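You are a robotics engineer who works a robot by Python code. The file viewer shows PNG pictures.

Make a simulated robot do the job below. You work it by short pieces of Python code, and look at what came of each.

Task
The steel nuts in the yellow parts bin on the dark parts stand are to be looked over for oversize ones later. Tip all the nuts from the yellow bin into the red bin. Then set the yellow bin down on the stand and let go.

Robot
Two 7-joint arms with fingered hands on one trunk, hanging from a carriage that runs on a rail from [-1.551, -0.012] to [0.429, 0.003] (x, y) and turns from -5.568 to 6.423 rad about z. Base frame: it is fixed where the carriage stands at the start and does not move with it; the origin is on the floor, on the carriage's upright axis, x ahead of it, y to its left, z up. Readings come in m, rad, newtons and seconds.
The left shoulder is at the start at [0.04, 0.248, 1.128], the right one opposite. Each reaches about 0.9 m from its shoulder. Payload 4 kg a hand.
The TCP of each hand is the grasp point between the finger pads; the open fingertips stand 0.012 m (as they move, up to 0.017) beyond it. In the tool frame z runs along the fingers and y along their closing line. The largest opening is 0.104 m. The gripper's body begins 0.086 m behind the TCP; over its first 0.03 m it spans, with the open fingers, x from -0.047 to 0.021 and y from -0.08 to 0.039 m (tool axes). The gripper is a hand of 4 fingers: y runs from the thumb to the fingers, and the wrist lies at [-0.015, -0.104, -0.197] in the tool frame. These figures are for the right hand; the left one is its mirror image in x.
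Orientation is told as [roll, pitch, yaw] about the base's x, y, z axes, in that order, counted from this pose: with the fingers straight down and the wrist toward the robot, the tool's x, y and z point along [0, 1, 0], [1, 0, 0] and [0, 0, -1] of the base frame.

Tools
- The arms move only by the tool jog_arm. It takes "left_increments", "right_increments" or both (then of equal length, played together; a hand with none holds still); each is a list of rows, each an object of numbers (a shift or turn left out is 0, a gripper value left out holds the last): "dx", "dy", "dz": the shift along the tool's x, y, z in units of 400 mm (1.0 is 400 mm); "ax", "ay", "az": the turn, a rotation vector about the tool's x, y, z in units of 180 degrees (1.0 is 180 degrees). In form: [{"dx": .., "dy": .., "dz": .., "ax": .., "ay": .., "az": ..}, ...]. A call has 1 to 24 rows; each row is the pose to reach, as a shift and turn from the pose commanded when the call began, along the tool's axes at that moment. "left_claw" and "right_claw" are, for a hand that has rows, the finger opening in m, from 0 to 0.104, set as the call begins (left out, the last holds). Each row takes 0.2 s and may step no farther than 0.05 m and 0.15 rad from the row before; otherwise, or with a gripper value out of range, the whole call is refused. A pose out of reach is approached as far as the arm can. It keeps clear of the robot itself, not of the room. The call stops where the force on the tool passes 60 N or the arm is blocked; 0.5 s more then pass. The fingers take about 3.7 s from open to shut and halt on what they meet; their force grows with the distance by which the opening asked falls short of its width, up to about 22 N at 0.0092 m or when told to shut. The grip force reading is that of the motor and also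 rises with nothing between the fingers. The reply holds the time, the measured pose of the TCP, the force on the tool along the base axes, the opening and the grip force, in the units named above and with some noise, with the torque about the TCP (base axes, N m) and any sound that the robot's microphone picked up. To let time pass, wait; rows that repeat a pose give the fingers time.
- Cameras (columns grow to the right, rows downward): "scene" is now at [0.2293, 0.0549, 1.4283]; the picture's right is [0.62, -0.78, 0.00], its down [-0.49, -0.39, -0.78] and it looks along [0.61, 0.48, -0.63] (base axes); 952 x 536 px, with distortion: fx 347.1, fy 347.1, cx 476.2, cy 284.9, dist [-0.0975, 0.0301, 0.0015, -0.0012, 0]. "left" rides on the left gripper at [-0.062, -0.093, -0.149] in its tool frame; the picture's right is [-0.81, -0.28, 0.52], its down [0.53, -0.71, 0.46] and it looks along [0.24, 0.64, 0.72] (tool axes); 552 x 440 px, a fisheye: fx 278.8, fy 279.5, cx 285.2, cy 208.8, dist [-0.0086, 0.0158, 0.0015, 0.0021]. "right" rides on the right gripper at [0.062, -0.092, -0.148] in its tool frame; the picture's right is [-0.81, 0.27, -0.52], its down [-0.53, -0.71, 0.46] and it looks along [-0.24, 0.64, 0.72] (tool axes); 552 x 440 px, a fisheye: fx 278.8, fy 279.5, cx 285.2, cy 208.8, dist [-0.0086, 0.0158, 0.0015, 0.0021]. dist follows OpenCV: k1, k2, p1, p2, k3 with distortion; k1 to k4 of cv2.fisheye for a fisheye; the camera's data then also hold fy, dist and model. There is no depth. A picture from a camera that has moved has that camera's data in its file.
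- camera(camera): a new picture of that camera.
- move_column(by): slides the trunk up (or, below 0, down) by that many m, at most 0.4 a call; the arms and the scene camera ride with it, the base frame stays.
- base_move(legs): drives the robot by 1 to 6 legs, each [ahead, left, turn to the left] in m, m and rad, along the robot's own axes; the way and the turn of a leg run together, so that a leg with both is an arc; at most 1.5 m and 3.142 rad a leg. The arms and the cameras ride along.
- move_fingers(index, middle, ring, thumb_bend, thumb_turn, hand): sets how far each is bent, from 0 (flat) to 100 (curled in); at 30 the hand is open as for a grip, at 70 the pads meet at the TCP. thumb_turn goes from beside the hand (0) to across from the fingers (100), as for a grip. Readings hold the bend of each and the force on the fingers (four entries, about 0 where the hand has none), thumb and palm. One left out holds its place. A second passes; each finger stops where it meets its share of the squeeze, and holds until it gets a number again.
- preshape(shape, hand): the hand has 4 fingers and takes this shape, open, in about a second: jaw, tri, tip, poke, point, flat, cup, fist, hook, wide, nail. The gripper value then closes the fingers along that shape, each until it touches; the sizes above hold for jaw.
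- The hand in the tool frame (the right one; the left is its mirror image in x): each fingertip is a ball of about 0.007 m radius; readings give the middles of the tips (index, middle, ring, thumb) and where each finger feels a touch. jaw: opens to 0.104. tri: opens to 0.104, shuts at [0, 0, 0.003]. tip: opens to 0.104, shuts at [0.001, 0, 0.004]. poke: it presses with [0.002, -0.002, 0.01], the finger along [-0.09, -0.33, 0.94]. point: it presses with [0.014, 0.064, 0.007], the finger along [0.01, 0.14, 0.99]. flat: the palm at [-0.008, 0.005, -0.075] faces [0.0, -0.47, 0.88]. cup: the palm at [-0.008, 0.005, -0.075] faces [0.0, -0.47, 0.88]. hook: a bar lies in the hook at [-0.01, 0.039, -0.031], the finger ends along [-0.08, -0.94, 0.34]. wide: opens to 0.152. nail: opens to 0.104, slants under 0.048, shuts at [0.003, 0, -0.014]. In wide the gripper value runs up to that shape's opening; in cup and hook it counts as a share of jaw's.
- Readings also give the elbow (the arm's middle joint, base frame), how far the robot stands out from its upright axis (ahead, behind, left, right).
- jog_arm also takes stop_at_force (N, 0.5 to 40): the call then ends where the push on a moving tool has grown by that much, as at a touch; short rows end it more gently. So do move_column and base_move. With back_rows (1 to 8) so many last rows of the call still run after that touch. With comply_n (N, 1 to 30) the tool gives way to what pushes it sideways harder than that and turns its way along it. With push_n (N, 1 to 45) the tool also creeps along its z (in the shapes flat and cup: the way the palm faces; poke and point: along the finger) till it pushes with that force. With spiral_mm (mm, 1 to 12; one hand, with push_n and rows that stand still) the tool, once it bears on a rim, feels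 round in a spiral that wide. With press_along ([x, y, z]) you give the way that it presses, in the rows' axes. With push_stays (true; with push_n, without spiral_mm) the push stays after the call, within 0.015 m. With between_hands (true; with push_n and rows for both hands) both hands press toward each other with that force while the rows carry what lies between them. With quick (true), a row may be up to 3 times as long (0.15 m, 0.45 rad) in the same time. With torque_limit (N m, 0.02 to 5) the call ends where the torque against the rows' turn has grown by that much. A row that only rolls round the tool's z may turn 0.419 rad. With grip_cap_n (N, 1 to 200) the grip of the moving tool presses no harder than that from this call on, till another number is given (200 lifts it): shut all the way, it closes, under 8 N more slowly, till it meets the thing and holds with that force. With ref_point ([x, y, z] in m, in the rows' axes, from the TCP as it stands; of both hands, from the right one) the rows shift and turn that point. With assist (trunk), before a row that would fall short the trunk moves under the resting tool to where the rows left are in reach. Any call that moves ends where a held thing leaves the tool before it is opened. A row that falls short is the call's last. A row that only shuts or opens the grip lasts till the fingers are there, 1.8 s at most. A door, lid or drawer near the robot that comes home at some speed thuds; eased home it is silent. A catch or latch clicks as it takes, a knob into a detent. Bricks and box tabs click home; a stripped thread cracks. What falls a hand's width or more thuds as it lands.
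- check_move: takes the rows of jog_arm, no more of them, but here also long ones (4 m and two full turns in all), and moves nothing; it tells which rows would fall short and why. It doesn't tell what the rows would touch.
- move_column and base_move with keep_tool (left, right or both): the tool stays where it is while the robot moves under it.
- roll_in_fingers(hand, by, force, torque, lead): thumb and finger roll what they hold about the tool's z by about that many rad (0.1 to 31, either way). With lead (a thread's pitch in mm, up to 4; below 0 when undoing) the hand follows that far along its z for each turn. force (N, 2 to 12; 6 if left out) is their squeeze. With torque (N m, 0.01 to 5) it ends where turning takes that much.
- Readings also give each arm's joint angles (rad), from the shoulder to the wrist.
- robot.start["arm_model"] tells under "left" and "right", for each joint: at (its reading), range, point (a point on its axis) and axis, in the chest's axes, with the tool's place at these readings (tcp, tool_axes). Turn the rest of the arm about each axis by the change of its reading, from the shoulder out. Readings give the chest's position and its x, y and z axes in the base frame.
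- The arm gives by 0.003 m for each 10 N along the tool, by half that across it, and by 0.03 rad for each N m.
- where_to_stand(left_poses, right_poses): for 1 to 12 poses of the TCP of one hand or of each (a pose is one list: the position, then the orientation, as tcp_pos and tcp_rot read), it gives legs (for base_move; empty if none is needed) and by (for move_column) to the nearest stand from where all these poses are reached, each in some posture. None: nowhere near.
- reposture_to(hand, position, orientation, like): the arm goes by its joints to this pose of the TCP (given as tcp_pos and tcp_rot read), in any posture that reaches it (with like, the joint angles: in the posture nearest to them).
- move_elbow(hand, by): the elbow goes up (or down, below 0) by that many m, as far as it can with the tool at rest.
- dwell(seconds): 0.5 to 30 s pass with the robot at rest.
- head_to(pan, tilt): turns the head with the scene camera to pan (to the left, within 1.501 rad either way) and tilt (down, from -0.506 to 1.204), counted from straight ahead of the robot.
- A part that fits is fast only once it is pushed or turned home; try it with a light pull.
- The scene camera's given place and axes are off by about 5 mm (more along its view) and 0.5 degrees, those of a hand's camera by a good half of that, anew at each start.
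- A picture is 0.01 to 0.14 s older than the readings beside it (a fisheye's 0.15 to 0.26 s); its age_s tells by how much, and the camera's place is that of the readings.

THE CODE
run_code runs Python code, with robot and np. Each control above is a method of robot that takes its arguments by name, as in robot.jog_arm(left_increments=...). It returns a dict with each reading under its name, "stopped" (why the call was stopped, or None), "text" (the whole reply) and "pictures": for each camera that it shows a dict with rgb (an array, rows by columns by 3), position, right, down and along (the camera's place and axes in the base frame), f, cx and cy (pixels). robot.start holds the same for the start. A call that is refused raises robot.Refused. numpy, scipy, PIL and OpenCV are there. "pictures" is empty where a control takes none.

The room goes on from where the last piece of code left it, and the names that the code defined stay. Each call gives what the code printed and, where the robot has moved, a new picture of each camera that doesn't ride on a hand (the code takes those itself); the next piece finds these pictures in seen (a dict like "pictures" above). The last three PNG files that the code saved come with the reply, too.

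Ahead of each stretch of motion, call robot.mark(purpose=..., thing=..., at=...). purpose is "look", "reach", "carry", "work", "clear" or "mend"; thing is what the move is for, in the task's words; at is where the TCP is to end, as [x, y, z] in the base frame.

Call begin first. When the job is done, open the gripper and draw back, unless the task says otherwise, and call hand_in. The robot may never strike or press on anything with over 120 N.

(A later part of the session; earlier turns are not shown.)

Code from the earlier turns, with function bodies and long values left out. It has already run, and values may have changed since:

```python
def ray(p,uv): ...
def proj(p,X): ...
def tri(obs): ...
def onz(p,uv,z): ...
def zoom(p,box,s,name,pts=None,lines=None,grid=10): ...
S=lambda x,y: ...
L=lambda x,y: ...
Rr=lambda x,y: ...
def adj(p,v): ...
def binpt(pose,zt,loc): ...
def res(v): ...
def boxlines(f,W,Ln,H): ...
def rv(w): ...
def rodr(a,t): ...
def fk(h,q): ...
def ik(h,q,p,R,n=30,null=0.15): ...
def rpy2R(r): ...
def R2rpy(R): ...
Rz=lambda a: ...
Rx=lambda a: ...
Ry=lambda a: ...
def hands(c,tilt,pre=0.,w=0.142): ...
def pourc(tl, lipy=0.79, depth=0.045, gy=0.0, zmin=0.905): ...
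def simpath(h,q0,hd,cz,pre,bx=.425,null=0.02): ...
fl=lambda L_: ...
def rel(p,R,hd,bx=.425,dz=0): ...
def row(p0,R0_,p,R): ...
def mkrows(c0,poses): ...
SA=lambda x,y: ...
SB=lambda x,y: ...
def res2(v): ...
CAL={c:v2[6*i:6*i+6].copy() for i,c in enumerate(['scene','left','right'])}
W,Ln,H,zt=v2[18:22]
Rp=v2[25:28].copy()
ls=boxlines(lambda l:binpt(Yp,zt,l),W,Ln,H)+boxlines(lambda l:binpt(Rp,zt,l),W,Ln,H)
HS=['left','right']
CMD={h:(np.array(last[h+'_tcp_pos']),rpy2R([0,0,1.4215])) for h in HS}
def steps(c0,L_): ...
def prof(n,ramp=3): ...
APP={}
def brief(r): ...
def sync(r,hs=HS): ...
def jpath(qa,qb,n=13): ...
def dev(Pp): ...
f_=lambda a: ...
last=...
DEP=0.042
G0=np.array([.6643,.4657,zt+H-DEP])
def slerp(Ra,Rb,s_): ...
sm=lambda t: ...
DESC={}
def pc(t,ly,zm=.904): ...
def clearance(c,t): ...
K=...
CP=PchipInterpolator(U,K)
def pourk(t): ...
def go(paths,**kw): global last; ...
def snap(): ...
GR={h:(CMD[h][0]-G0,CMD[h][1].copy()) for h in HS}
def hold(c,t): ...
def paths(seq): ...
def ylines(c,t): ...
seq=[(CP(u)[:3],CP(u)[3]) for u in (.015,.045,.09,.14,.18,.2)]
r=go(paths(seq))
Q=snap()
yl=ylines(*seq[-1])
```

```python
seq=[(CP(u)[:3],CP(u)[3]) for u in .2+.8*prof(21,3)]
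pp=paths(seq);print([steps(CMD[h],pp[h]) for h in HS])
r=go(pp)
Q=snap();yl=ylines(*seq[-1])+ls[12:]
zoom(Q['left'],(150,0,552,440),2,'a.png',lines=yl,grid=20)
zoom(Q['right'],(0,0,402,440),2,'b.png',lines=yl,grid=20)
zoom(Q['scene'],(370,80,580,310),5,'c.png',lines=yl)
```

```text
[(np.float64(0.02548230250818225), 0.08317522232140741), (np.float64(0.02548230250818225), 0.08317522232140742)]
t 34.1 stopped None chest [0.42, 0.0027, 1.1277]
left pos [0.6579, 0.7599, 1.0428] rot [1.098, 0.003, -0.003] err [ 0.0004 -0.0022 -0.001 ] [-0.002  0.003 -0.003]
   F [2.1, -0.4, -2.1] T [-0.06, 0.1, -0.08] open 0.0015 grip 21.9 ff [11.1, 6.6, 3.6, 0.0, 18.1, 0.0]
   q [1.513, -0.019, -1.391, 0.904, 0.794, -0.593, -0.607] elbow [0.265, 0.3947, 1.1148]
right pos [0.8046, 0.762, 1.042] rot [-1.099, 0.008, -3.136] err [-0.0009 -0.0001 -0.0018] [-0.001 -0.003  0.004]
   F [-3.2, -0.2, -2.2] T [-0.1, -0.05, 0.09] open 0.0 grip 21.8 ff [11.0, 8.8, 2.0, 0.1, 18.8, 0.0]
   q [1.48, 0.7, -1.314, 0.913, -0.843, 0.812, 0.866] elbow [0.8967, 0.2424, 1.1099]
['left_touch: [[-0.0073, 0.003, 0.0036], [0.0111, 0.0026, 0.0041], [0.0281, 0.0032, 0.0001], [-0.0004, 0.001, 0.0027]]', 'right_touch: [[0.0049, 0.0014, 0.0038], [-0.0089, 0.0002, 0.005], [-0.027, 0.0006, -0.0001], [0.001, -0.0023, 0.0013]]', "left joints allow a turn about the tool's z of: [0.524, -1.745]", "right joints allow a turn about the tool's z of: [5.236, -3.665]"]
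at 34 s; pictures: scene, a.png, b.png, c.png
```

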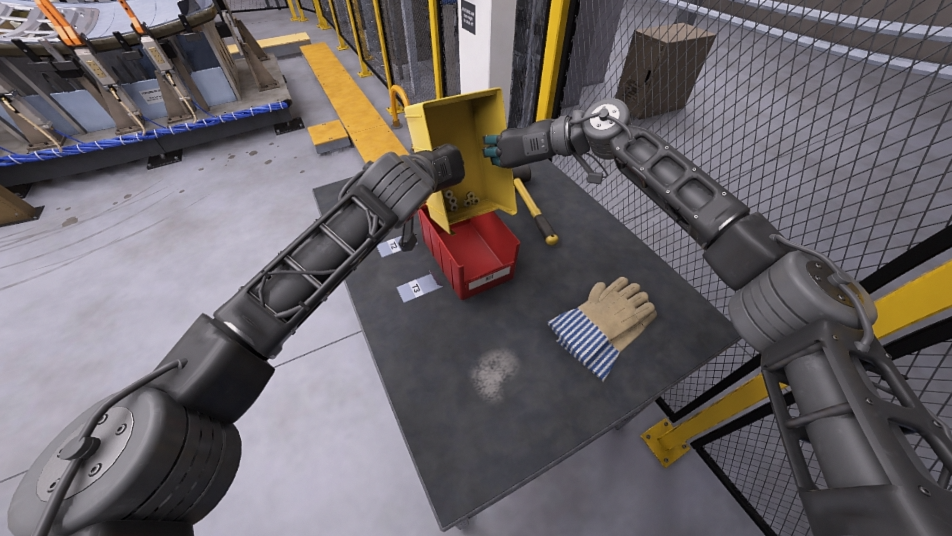

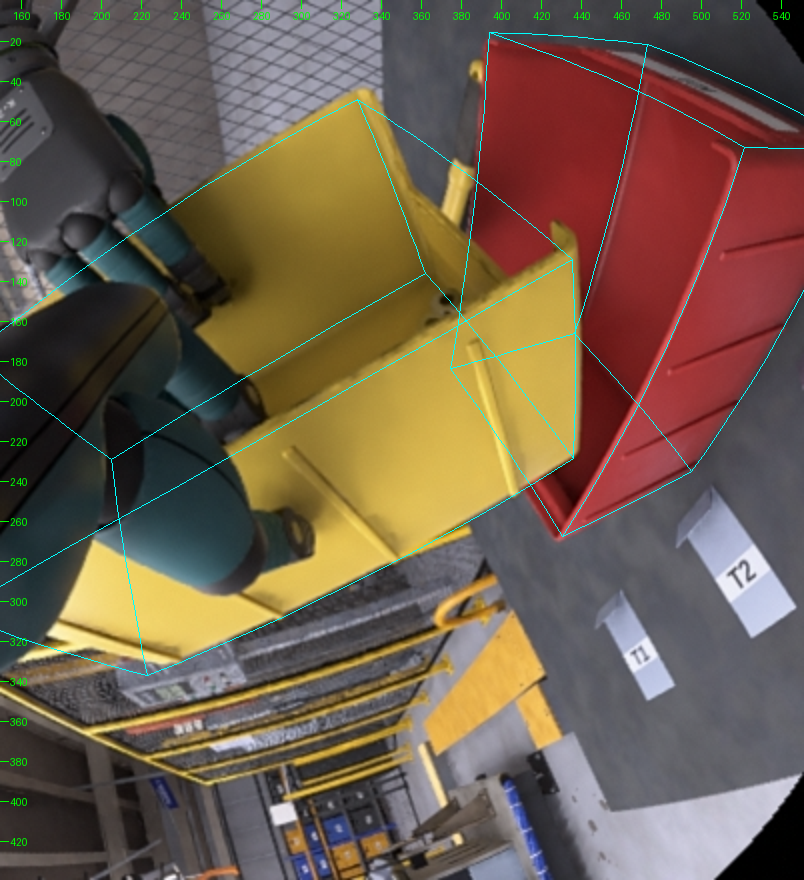

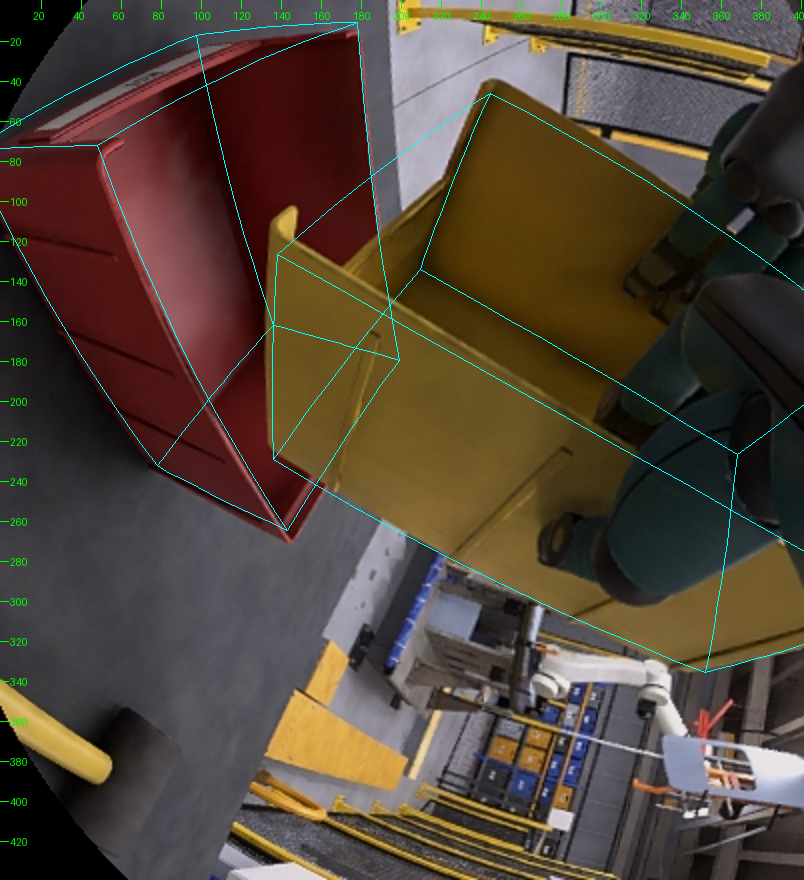

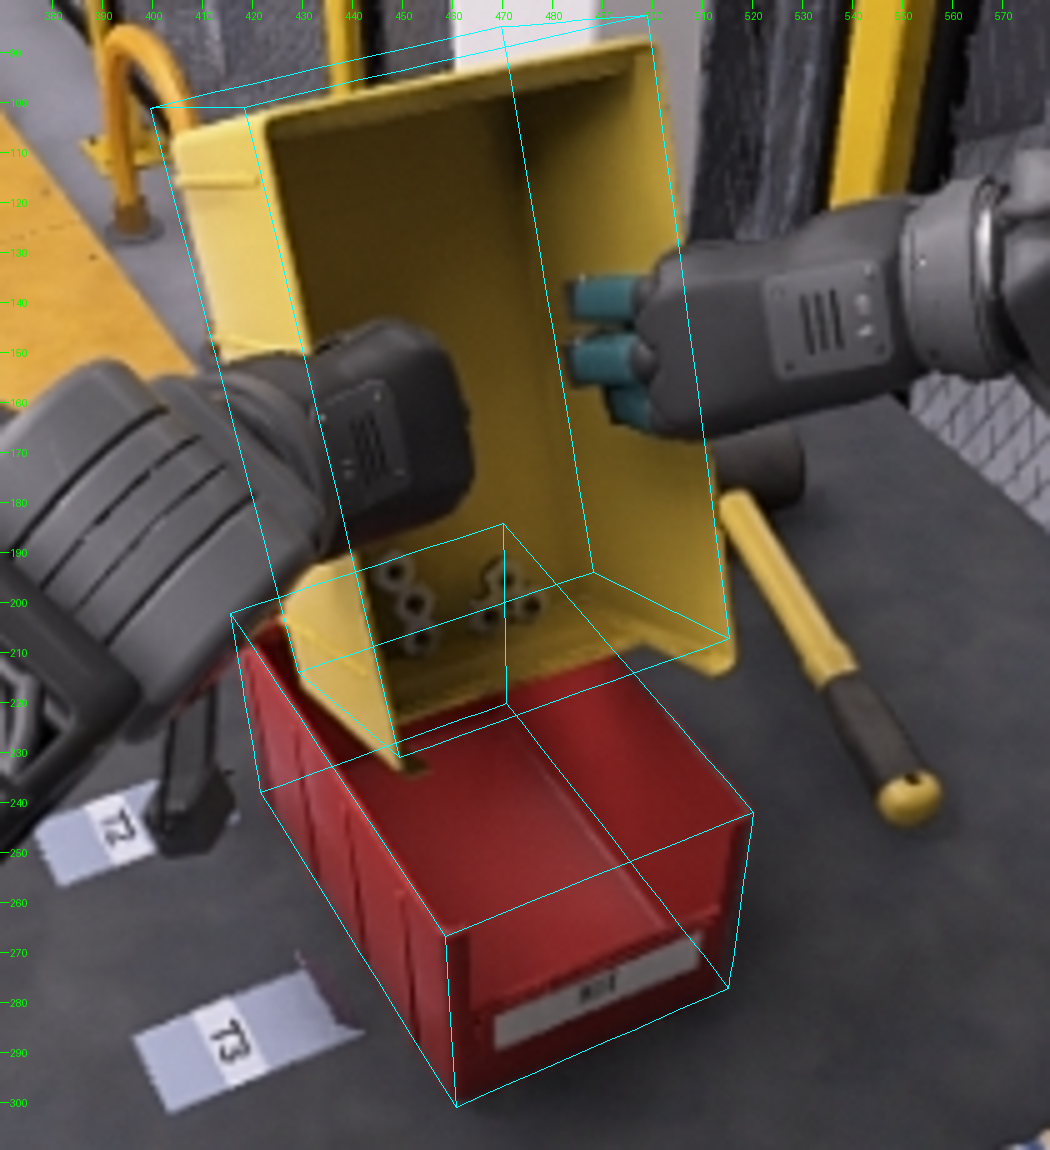

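```python
Q2=snap()
print([ (c,Q2[c]['position']-Q[c]['position'],np.abs(Q2[c]['rgb'].astype(int)-Q[c]['rgb']).mean()) for c in Q])
Lq=lambda x,y:(Q['left'],(150+x/2-.5,y/2-.5));Rq=lambda x,y:(Q['right'],(x/2-.5,y/2-.5));Sq=lambda x,y:(Q['scene'],(370+x/5-.5,80+y/5-.5))
c,t=seq[-1]
for nm,o,l in [('Y near front',[Lq(579,240),Rq(488,77),Sq(400,776)],(-1,-1)),('Y far front',[Lq(368,87),Rq(270,224),Sq(738,668)],(1,-1))]:
    print(nm,tri(o),tri(o[:2])[0],'model',c+Rx(t)@np.array([l[0]*.075,l[1]*Ln/2,DEP]))
for nm,o,l in [('R near front',[Lq(736,150),Rq(357,30),Sq(446,938)],(-1,-1)),('R far front',[Lq(488,36),Rq(101,148),Sq(753,816)],(1,-1))]:
    print(nm,tri(o),tri(o[:2])[0],'model',binpt(Rp,zt,(l[0]*W/2,l[1]*Ln/2,H)))
zoom(Q2['scene'],(370,80,580,310),5,'c.png',lines=yl)
tl=[1.3,1.45,1.6,1.75,1.9,2.05,2.2,2.35,2.45]
rows={h:mkrows(CMD[h],paths([(pourk(t)+[0,0,.003],t) for t in tl+tl[-2::-1]])[h]) for h in HS}
print(robot.check_move(left_increments=rows['left'],right_increments=rows['right'])['text'])
```

```text
[('scene', array([0., 0., 0.]), np.float64(0.800123594213805)), ('left', array([0., 0., 0.]), np.float64(3.5576196750109794)), ('right', array([0., 0., 0.]), np.float64(2.922971563460694))]
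Y near front (array([0.6573, 0.6739, 0.9498]), [array([3.5, 0.2]), array([0.8, 0.3]), array([ 0.7, -0.6])]) [0.659  0.674  0.9502] model [0.6565 0.6812 0.9516]
Y far front (array([0.8038, 0.6733, 0.9475]), [array([ 0.5, -1.6]), array([-2.7, -1.3]), array([-0.9, -1.3])]) [0.803  0.6745 0.9484] model [0.8065 0.6812 0.9516]
R near front (array([0.661 , 0.6506, 0.8794]), [array([2.1, 0.8]), array([-1. , -1.4]), array([ 0. , -1.2])]) [0.6619 0.6512 0.881 ] model [0.6595 0.6483 0.88  ]
R far front (array([0.8064, 0.6512, 0.8798]), [array([ 1. , -0.7]), array([-1. , -0.5]), array([-0.3, -0.8])]) [0.8064 0.6518 0.881 ] model [0.8068 0.6504 0.88  ]
every row is in reach
left fingertips at the last pose, as now bent (base frame): [[0.665, 0.767, 1.037], [0.666, 0.774, 1.053], [0.666, 0.776, 1.071], [0.653, 0.768, 1.044]]
right fingertips at the last pose, as now bent (base frame): [[0.8, 0.769, 1.037], [0.8, 0.774, 1.05], [0.799, 0.777, 1.068], [0.812, 0.769, 1.041]]
at 34 s; pictures: scene, c.png
```

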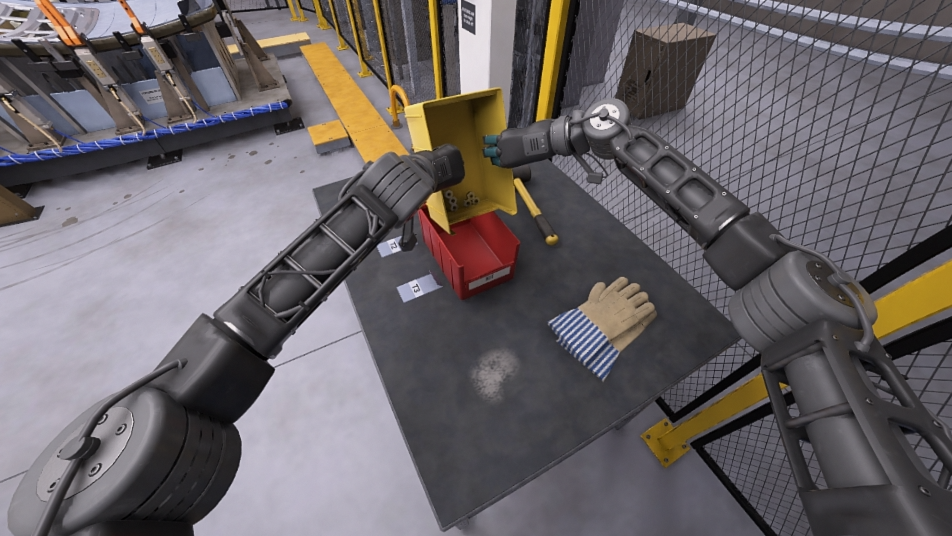

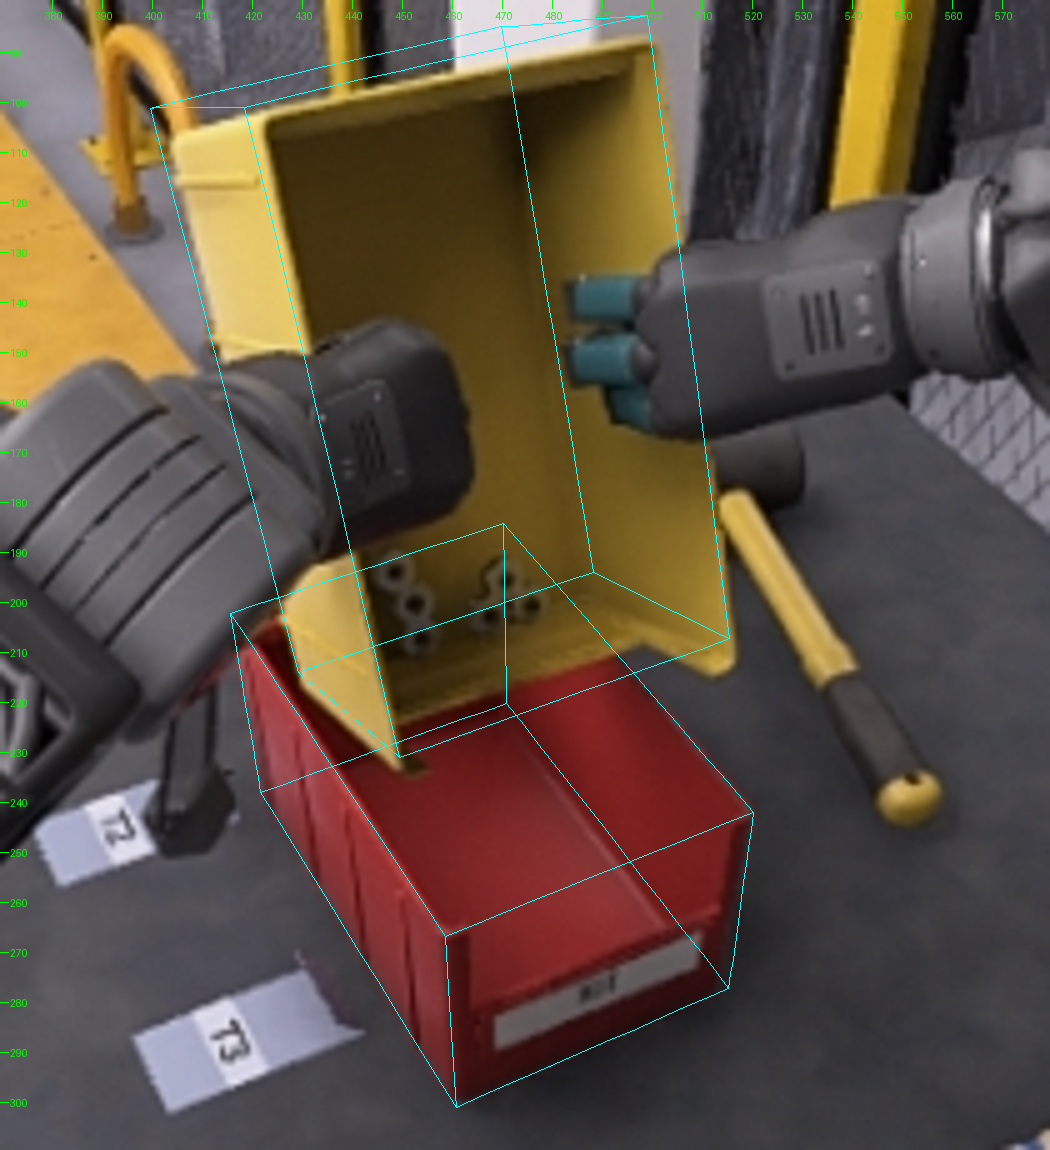

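```python
OFF=np.array([.002,.007,.002])
pk=lambda t:(pourk(t)+OFF*sm((t-1.2)/.35),t)
seq=[pk(t) for t in 1.2+.98*prof(24,2)]
pp=paths(seq)
ck=robot.check_move(**{h+'_increments':mkrows(CMD[h],pp[h]) for h in HS})['text'];print(ck[:200])
if ck.startswith('every row'):
    robot.mark(purpose="work",thing="nuts from the yellow bin into the red bin",at=f_(pp['left'][-1][0]))
    r=go(pp)
    Q=snap();yl=ylines(*seq[-1])+ls[12:]
    zoom(Q['left'],(150,0,552,440),2,'a.png',grid=20)
    zoom(Q['right'],(0,0,402,440),2,'b.png',grid=20)
    zoom(Q['scene'],(370,80,580,310),5,'c.png')
```

```text
every row is in reach
left fingertips at the last pose, as now bent (base frame): [[0.667, 0.735, 1.02], [0.668, 0.727, 1.036], [0.668, 0.716, 1.049], [0.655, 0.731, 1.026]]
right fingertips at the la
t 39.3 stopped None chest [0.4199, 0.0028, 1.1276]
left pos [0.6608, 0.7286, 1.0225] rot [2.079, 0.004, -0.003] err [ 0.0013 -0.0007 -0.0021] [-0.001  0.004 -0.003]
   F [4.6, -0.1, -0.7] T [-0.14, 0.14, 0.1] open 0.0018 grip 22.6 ff [10.2, 6.7, 5.1, 0.0, 17.5, 0.0]
   q [1.087, -0.023, -1.312, 0.951, -1.485, -0.592, 0.553] elbow [0.2608, 0.362, 0.9837]
right pos [0.8055, 0.729, 1.0215] rot [-2.084, 0.007, 3.139] err [-0.002  -0.0003 -0.0031] [ 0.004 -0.003  0.   ]
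   F [-4.0, -0.7, -1.7] T [0.04, -0.12, -0.01] open 0.0 grip 22.3 ff [11.3, 8.5, 2.8, 0.1, 18.0, 0.1]
   q [0.771, 0.525, -0.44, 0.998, -0.426, 0.862, -0.604] elbow [0.8546, 0.2027, 0.9411]
['left_touch: [[-0.0052, 0.0039, 0.0027], [0.0116, 0.003, 0.0033], [0.0283, 0.0031, 0.0001], [0.0001, 0.0, 0.0018]]', 'right_touch: [[0.0073, 0.0014, 0.0033], [-0.0134, 0.0003, 0.0038], [-0.0268, 0.0001, 0.0], [0.0005, -0.0025, 0.0026]]', "left joints allow a turn about the tool's z of: [0.0, -0.524]", "right joints allow a turn about the tool's z of: [0.873, -0.873]", 'heard: thud, thud, thud, thud']
at 39 s; pictures: scene, a.png, b.png, c.png
```

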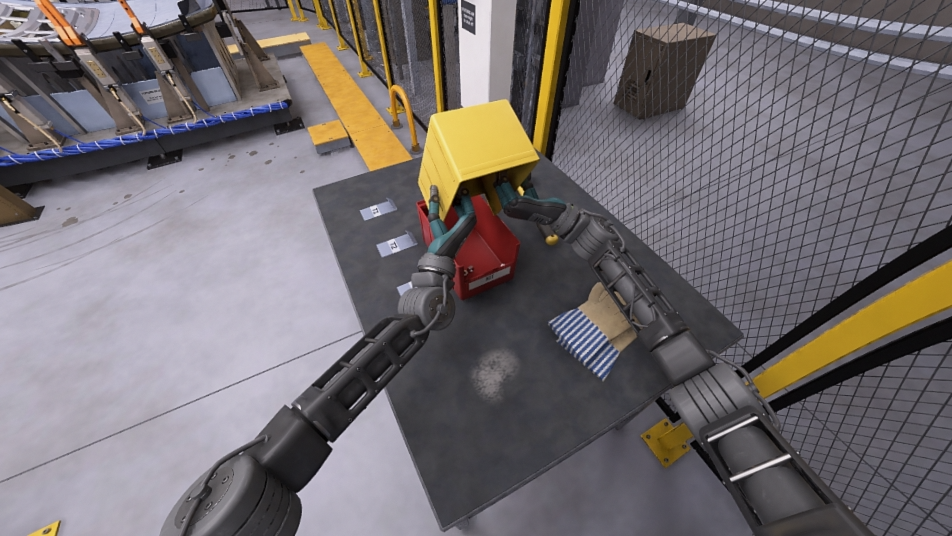

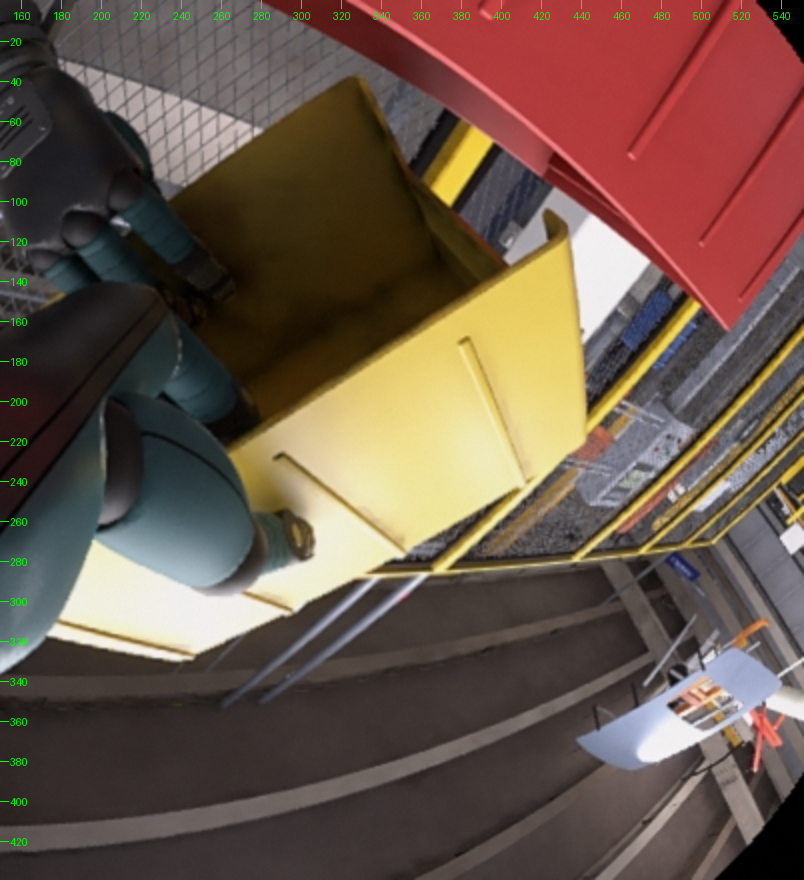

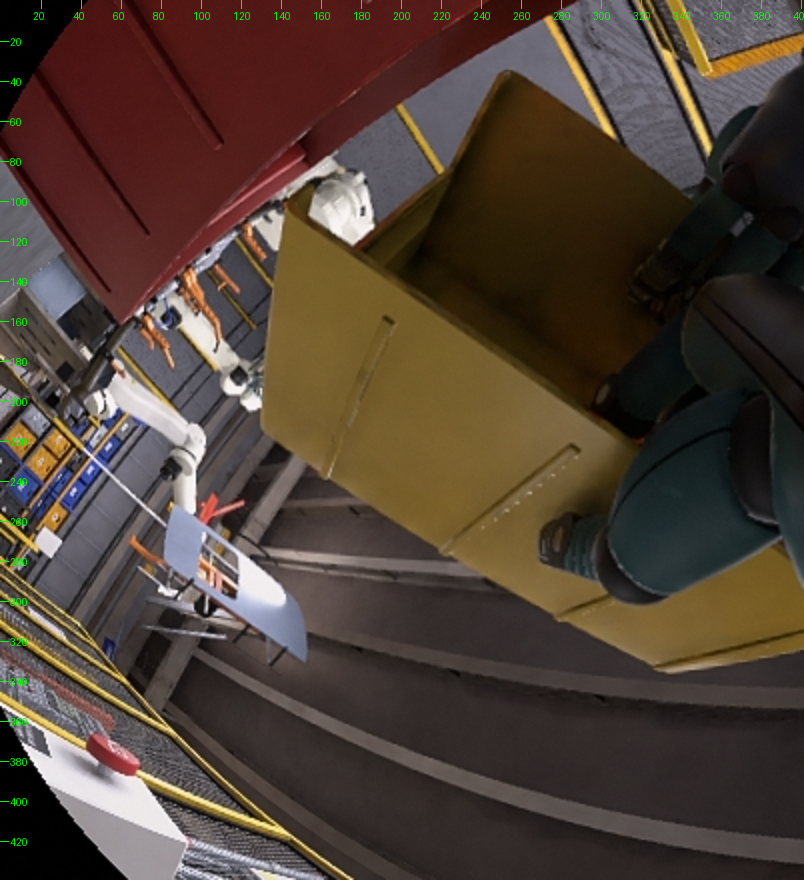

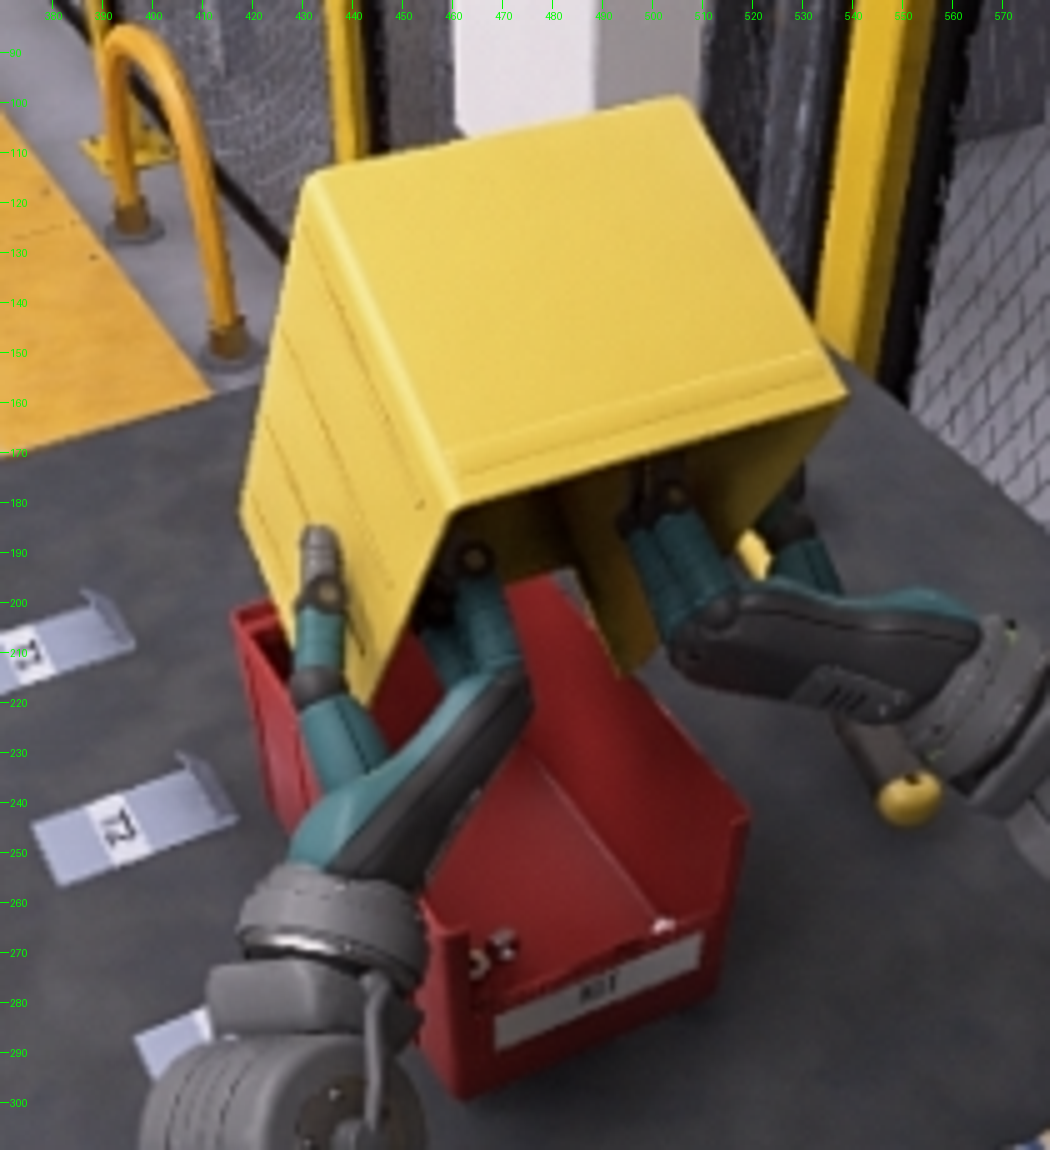

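```python
def avg(c,n=5):
    ps_=[robot.camera(camera=c)['pictures'][c] for _ in range(n)]
    p=adj(ps_[-1],CAL[c]);p['f32']=np.mean([q['rgb'] for q in ps_],0);p['rgb']=p['f32'].round().astype(np.uint8);return p
def bright(p,g=.5):
    q=dict(p);q['rgb']=(255*np.clip(p['f32']/200,0,1)**g).astype(np.uint8);return q
A={c:avg(c) for c in Q}
zoom(bright(A['left']),(280,30,450,200),6,'a.png',grid=20)
zoom(bright(A['right']),(130,30,300,200),6,'b.png',grid=20)
zoom(bright(A['scene']),(420,160,540,305),7,'c.png')
```

```text
at 39 s; pictures: a.png, b.png, c.png
```

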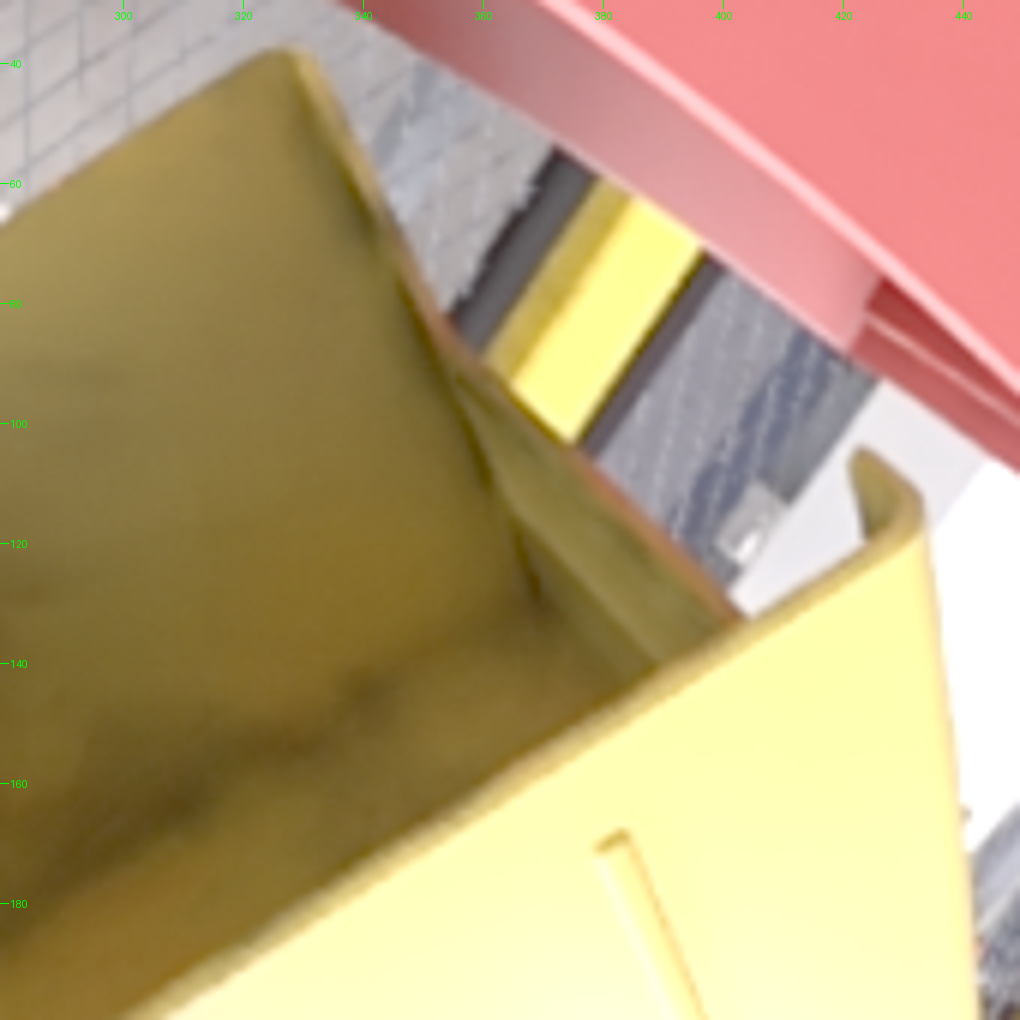

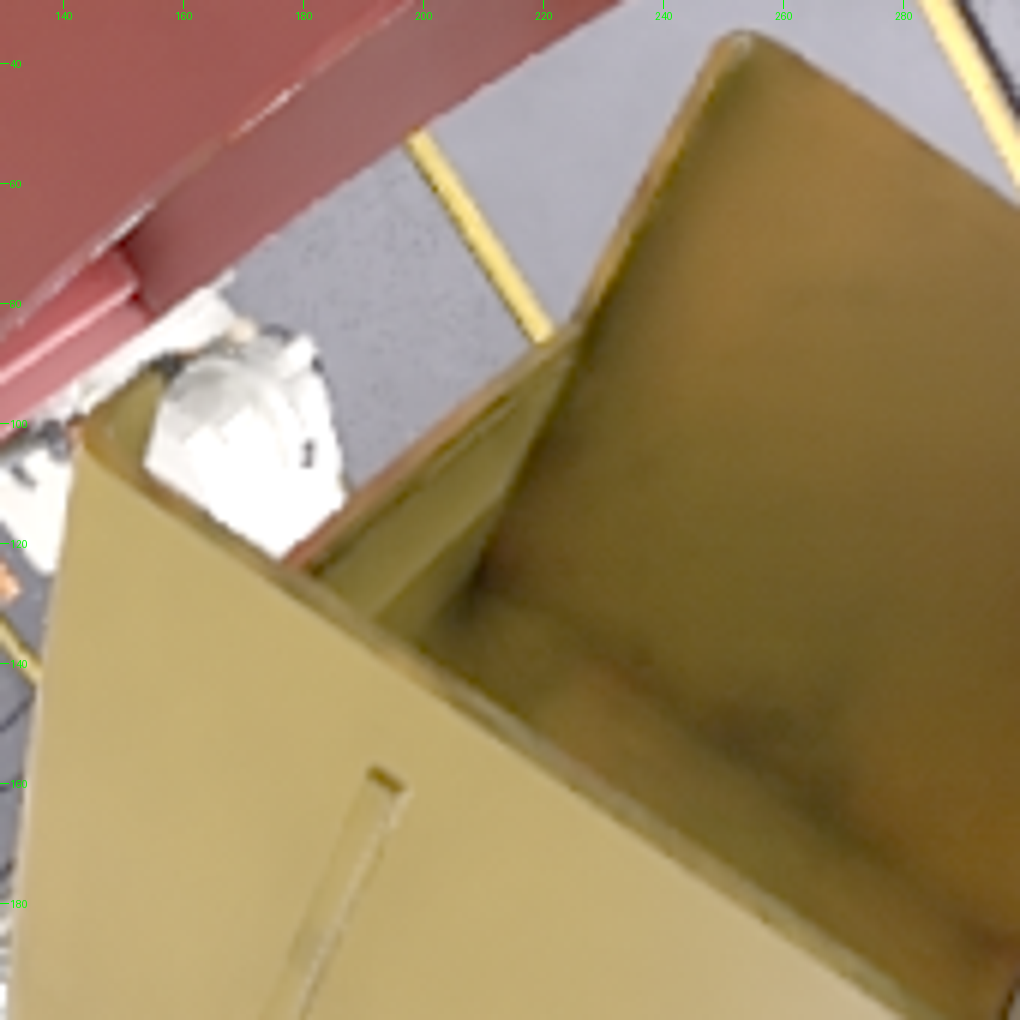

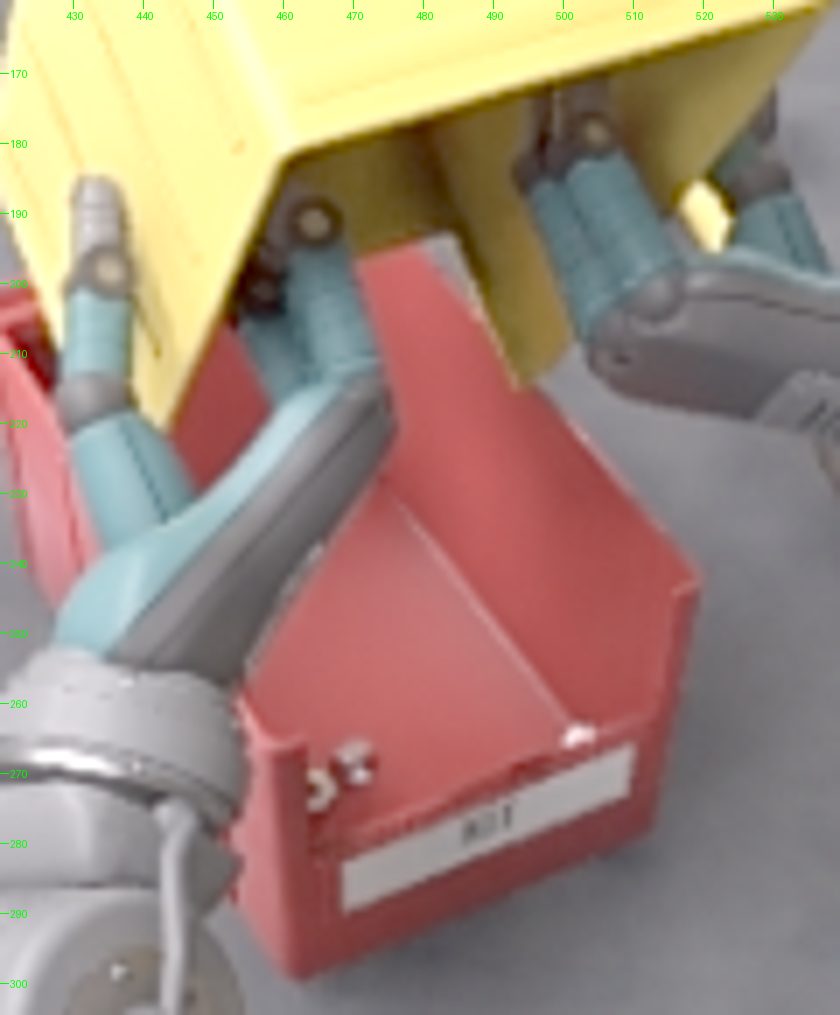

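```python
camT={'left':np.array([-.062,-.093,-.149]),'right':np.array([.062,-.092,-.148])}
gx,gy=np.meshgrid(np.linspace(.672,.794,12),np.linspace(.664,.868,20));FP=np.c_[gx.ravel(),gy.ravel(),np.full(gx.size,zt+.014)]
def vis(o,c=None,t=0):
    s_=np.linspace(0,1,160)[:,None,None];X_=FP[None]*(1-s_)+o*s_
    outx=np.abs(X_[...,0]-.733)>.071;front=X_[...,1]<.653
    blk=((outx&~front&(X_[...,2]<zt+H))|(front&(X_[...,2]<zt+.068))).any(0)
    if c is not None:
        Y_=(X_-c)@Rx(t)+[0,0,H-DEP]
        blk|=((np.abs(Y_[...,0])<.075)&(np.abs(Y_[...,1])<Ln/2)&(Y_[...,2]>0)&(Y_[...,2]<H)).any(0)
    return ~blk
vs=vis(Q['scene']['position']);print(vs.mean())
out=[]
for t in [.6,.8,1.0,1.2]:
  for x in [.67,.69,.71,.73]:
    for y in [.6,.65,.7,.75]:
      for z in [1.05,1.08]:
        c=np.array([x,y,z]);hp=hold(c,t);vv=vs.copy()
        for h in HS: vv|=vis(hp[h][0]+hp[h][1]@camT[h],c,t)
        out.append((round(vv.mean(),2),t,x,y,z))
out.sort(reverse=True);print(out[:25])
```

```text
0.6583333333333333
[(np.float64(1.0), 1.0, 0.71, 0.75, 1.08), (np.float64(1.0), 1.0, 0.69, 0.75, 1.08), (np.float64(1.0), 1.0, 0.67, 0.75, 1.08), (np.float64(1.0), 0.8, 0.67, 0.75, 1.08), (np.float64(0.98), 0.8, 0.67, 0.75, 1.05), (np.float64(0.98), 0.6, 0.67, 0.75, 1.08), (np.float64(0.97), 1.0, 0.73, 0.75, 1.08), (np.float64(0.95), 1.2, 0.73, 0.75, 1.08), (np.float64(0.95), 1.2, 0.73, 0.75, 1.05), (np.float64(0.95), 1.2, 0.71, 0.75, 1.08), (np.float64(0.95), 1.2, 0.71, 0.75, 1.05), (np.float64(0.95), 1.2, 0.69, 0.75, 1.08), (np.float64(0.95), 1.2, 0.69, 0.75, 1.05), (np.float64(0.95), 1.2, 0.67, 0.75, 1.08), (np.float64(0.95), 1.2, 0.67, 0.75, 1.05), (np.float64(0.95), 1.0, 0.67, 0.75, 1.05), (np.float64(0.95), 1.0, 0.67, 0.7, 1.08), (np.float64(0.95), 1.0, 0.67, 0.7, 1.05), (np.float64(0.95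), 0.8, 0.69, 0.75, 1.08), (np.float64(0.95), 0.8, 0.67, 0.7, 1.08), (np.float64(0.95), 0.6, 0.67, 0.75, 1.05), (np.float64(0.95), 0.6, 0.67, 0.65, 1.08), (np.float64(0.94), 0.6, 0.67, 0.7, 1.08), (np.float64(0.93), 1.0, 0.69, 0.75, 1.05), (np.float64(0.93), 1.0, 0.69, 0.7, 1.08)]
at 39 s; pictures: none, as the robot has not moved
```

```python
c0,t0=seq[-1];c1=np.array([.70,.735,1.075]);t1=1.0
seq=[(c0*(1-s_)+c1*s_,t0*(1-s_)+t1*s_) for s_ in prof(12,2)]
print(min(clearance(c,t)[0] for c,t in seq))
pp=paths(seq);print(steps(CMD['left'],pp['left']))
ck=robot.check_move(**{h+'_increments':mkrows(CMD[h],pp[h]) for h in HS})['text'];print(ck[:100])
if ck.startswith('every row'):
    robot.mark(purpose="carry",thing="yellow bin",at=f_(hold(G0,0)['left'][0]))
    r=go(pp)
    A={c:avg(c) for c in Q}
    zoom(bright(A['left'],.7),(330,0,552,280),4,'a.png',grid=20)
    zoom(bright(A['right'],.6),(20,0,280,280),4,'b.png',grid=20)
    zoom(bright(A['scene'],.7),(370,80,580,310),5,'c.png')
```

```text
0.026509556640907928
(np.float64(0.00608408661828425), 0.11800000000000031)
every row is in reach
left fingertips at the last pose, as now bent (base frame): [[0.633, 0.734, 1.
t 42.4 stopped None chest [0.4199, 0.0028, 1.1276]
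left pos [0.628, 0.7331, 1.0752] rot [0.897, 0.002, -0.012] err [ 0.002  -0.0019  0.0002] [-0.003  0.002 -0.012]
   F [4.9, 1.0, -2.1] T [-0.09, 0.05, -0.06] open 0.0017 grip 21.6 ff [10.0, 7.3, 4.6, 0.1, 16.9, 0.0]
   q [1.511, 0.054, -1.194, 1.023, 0.983, -0.855, -0.752] elbow [0.237, 0.4012, 1.1185]
right pos [0.7736, 0.7344, 1.0739] rot [-0.898, -0.001, -3.134] err [-0.0004 -0.0006 -0.0011] [-0.002  0.005  0.005]
   F [-4.7, -0.7, -0.2] T [0.01, -0.02, 0.08] open 0.0 grip 21.9 ff [9.7, 9.3, 3.0, 0.1, 17.1, 0.0]
   q [1.66, 0.7, -1.485, 0.977, -0.878, 0.918, 1.173] elbow [0.8939, 0.2425, 1.1555]
['left_touch: [[-0.0068, 0.0029, 0.0026], [0.0111, 0.0027, 0.0033], [0.0275, 0.0029, 0.0005], [0.001, 0.0001, 0.0016]]', 'right_touch: [[0.0067, 0.001, 0.004], [-0.0116, 0.0008, 0.0047], [-0.027, -0.0003, 0.0002], [0.0003, -0.0017, 0.0016]]', "left joints allow a turn about the tool's z of: [0.698, -2.094]", "right joints allow a turn about the tool's z of: [4.014, -4.014]"]
at 42 s; pictures: scene, a.png, b.png, c.png
```

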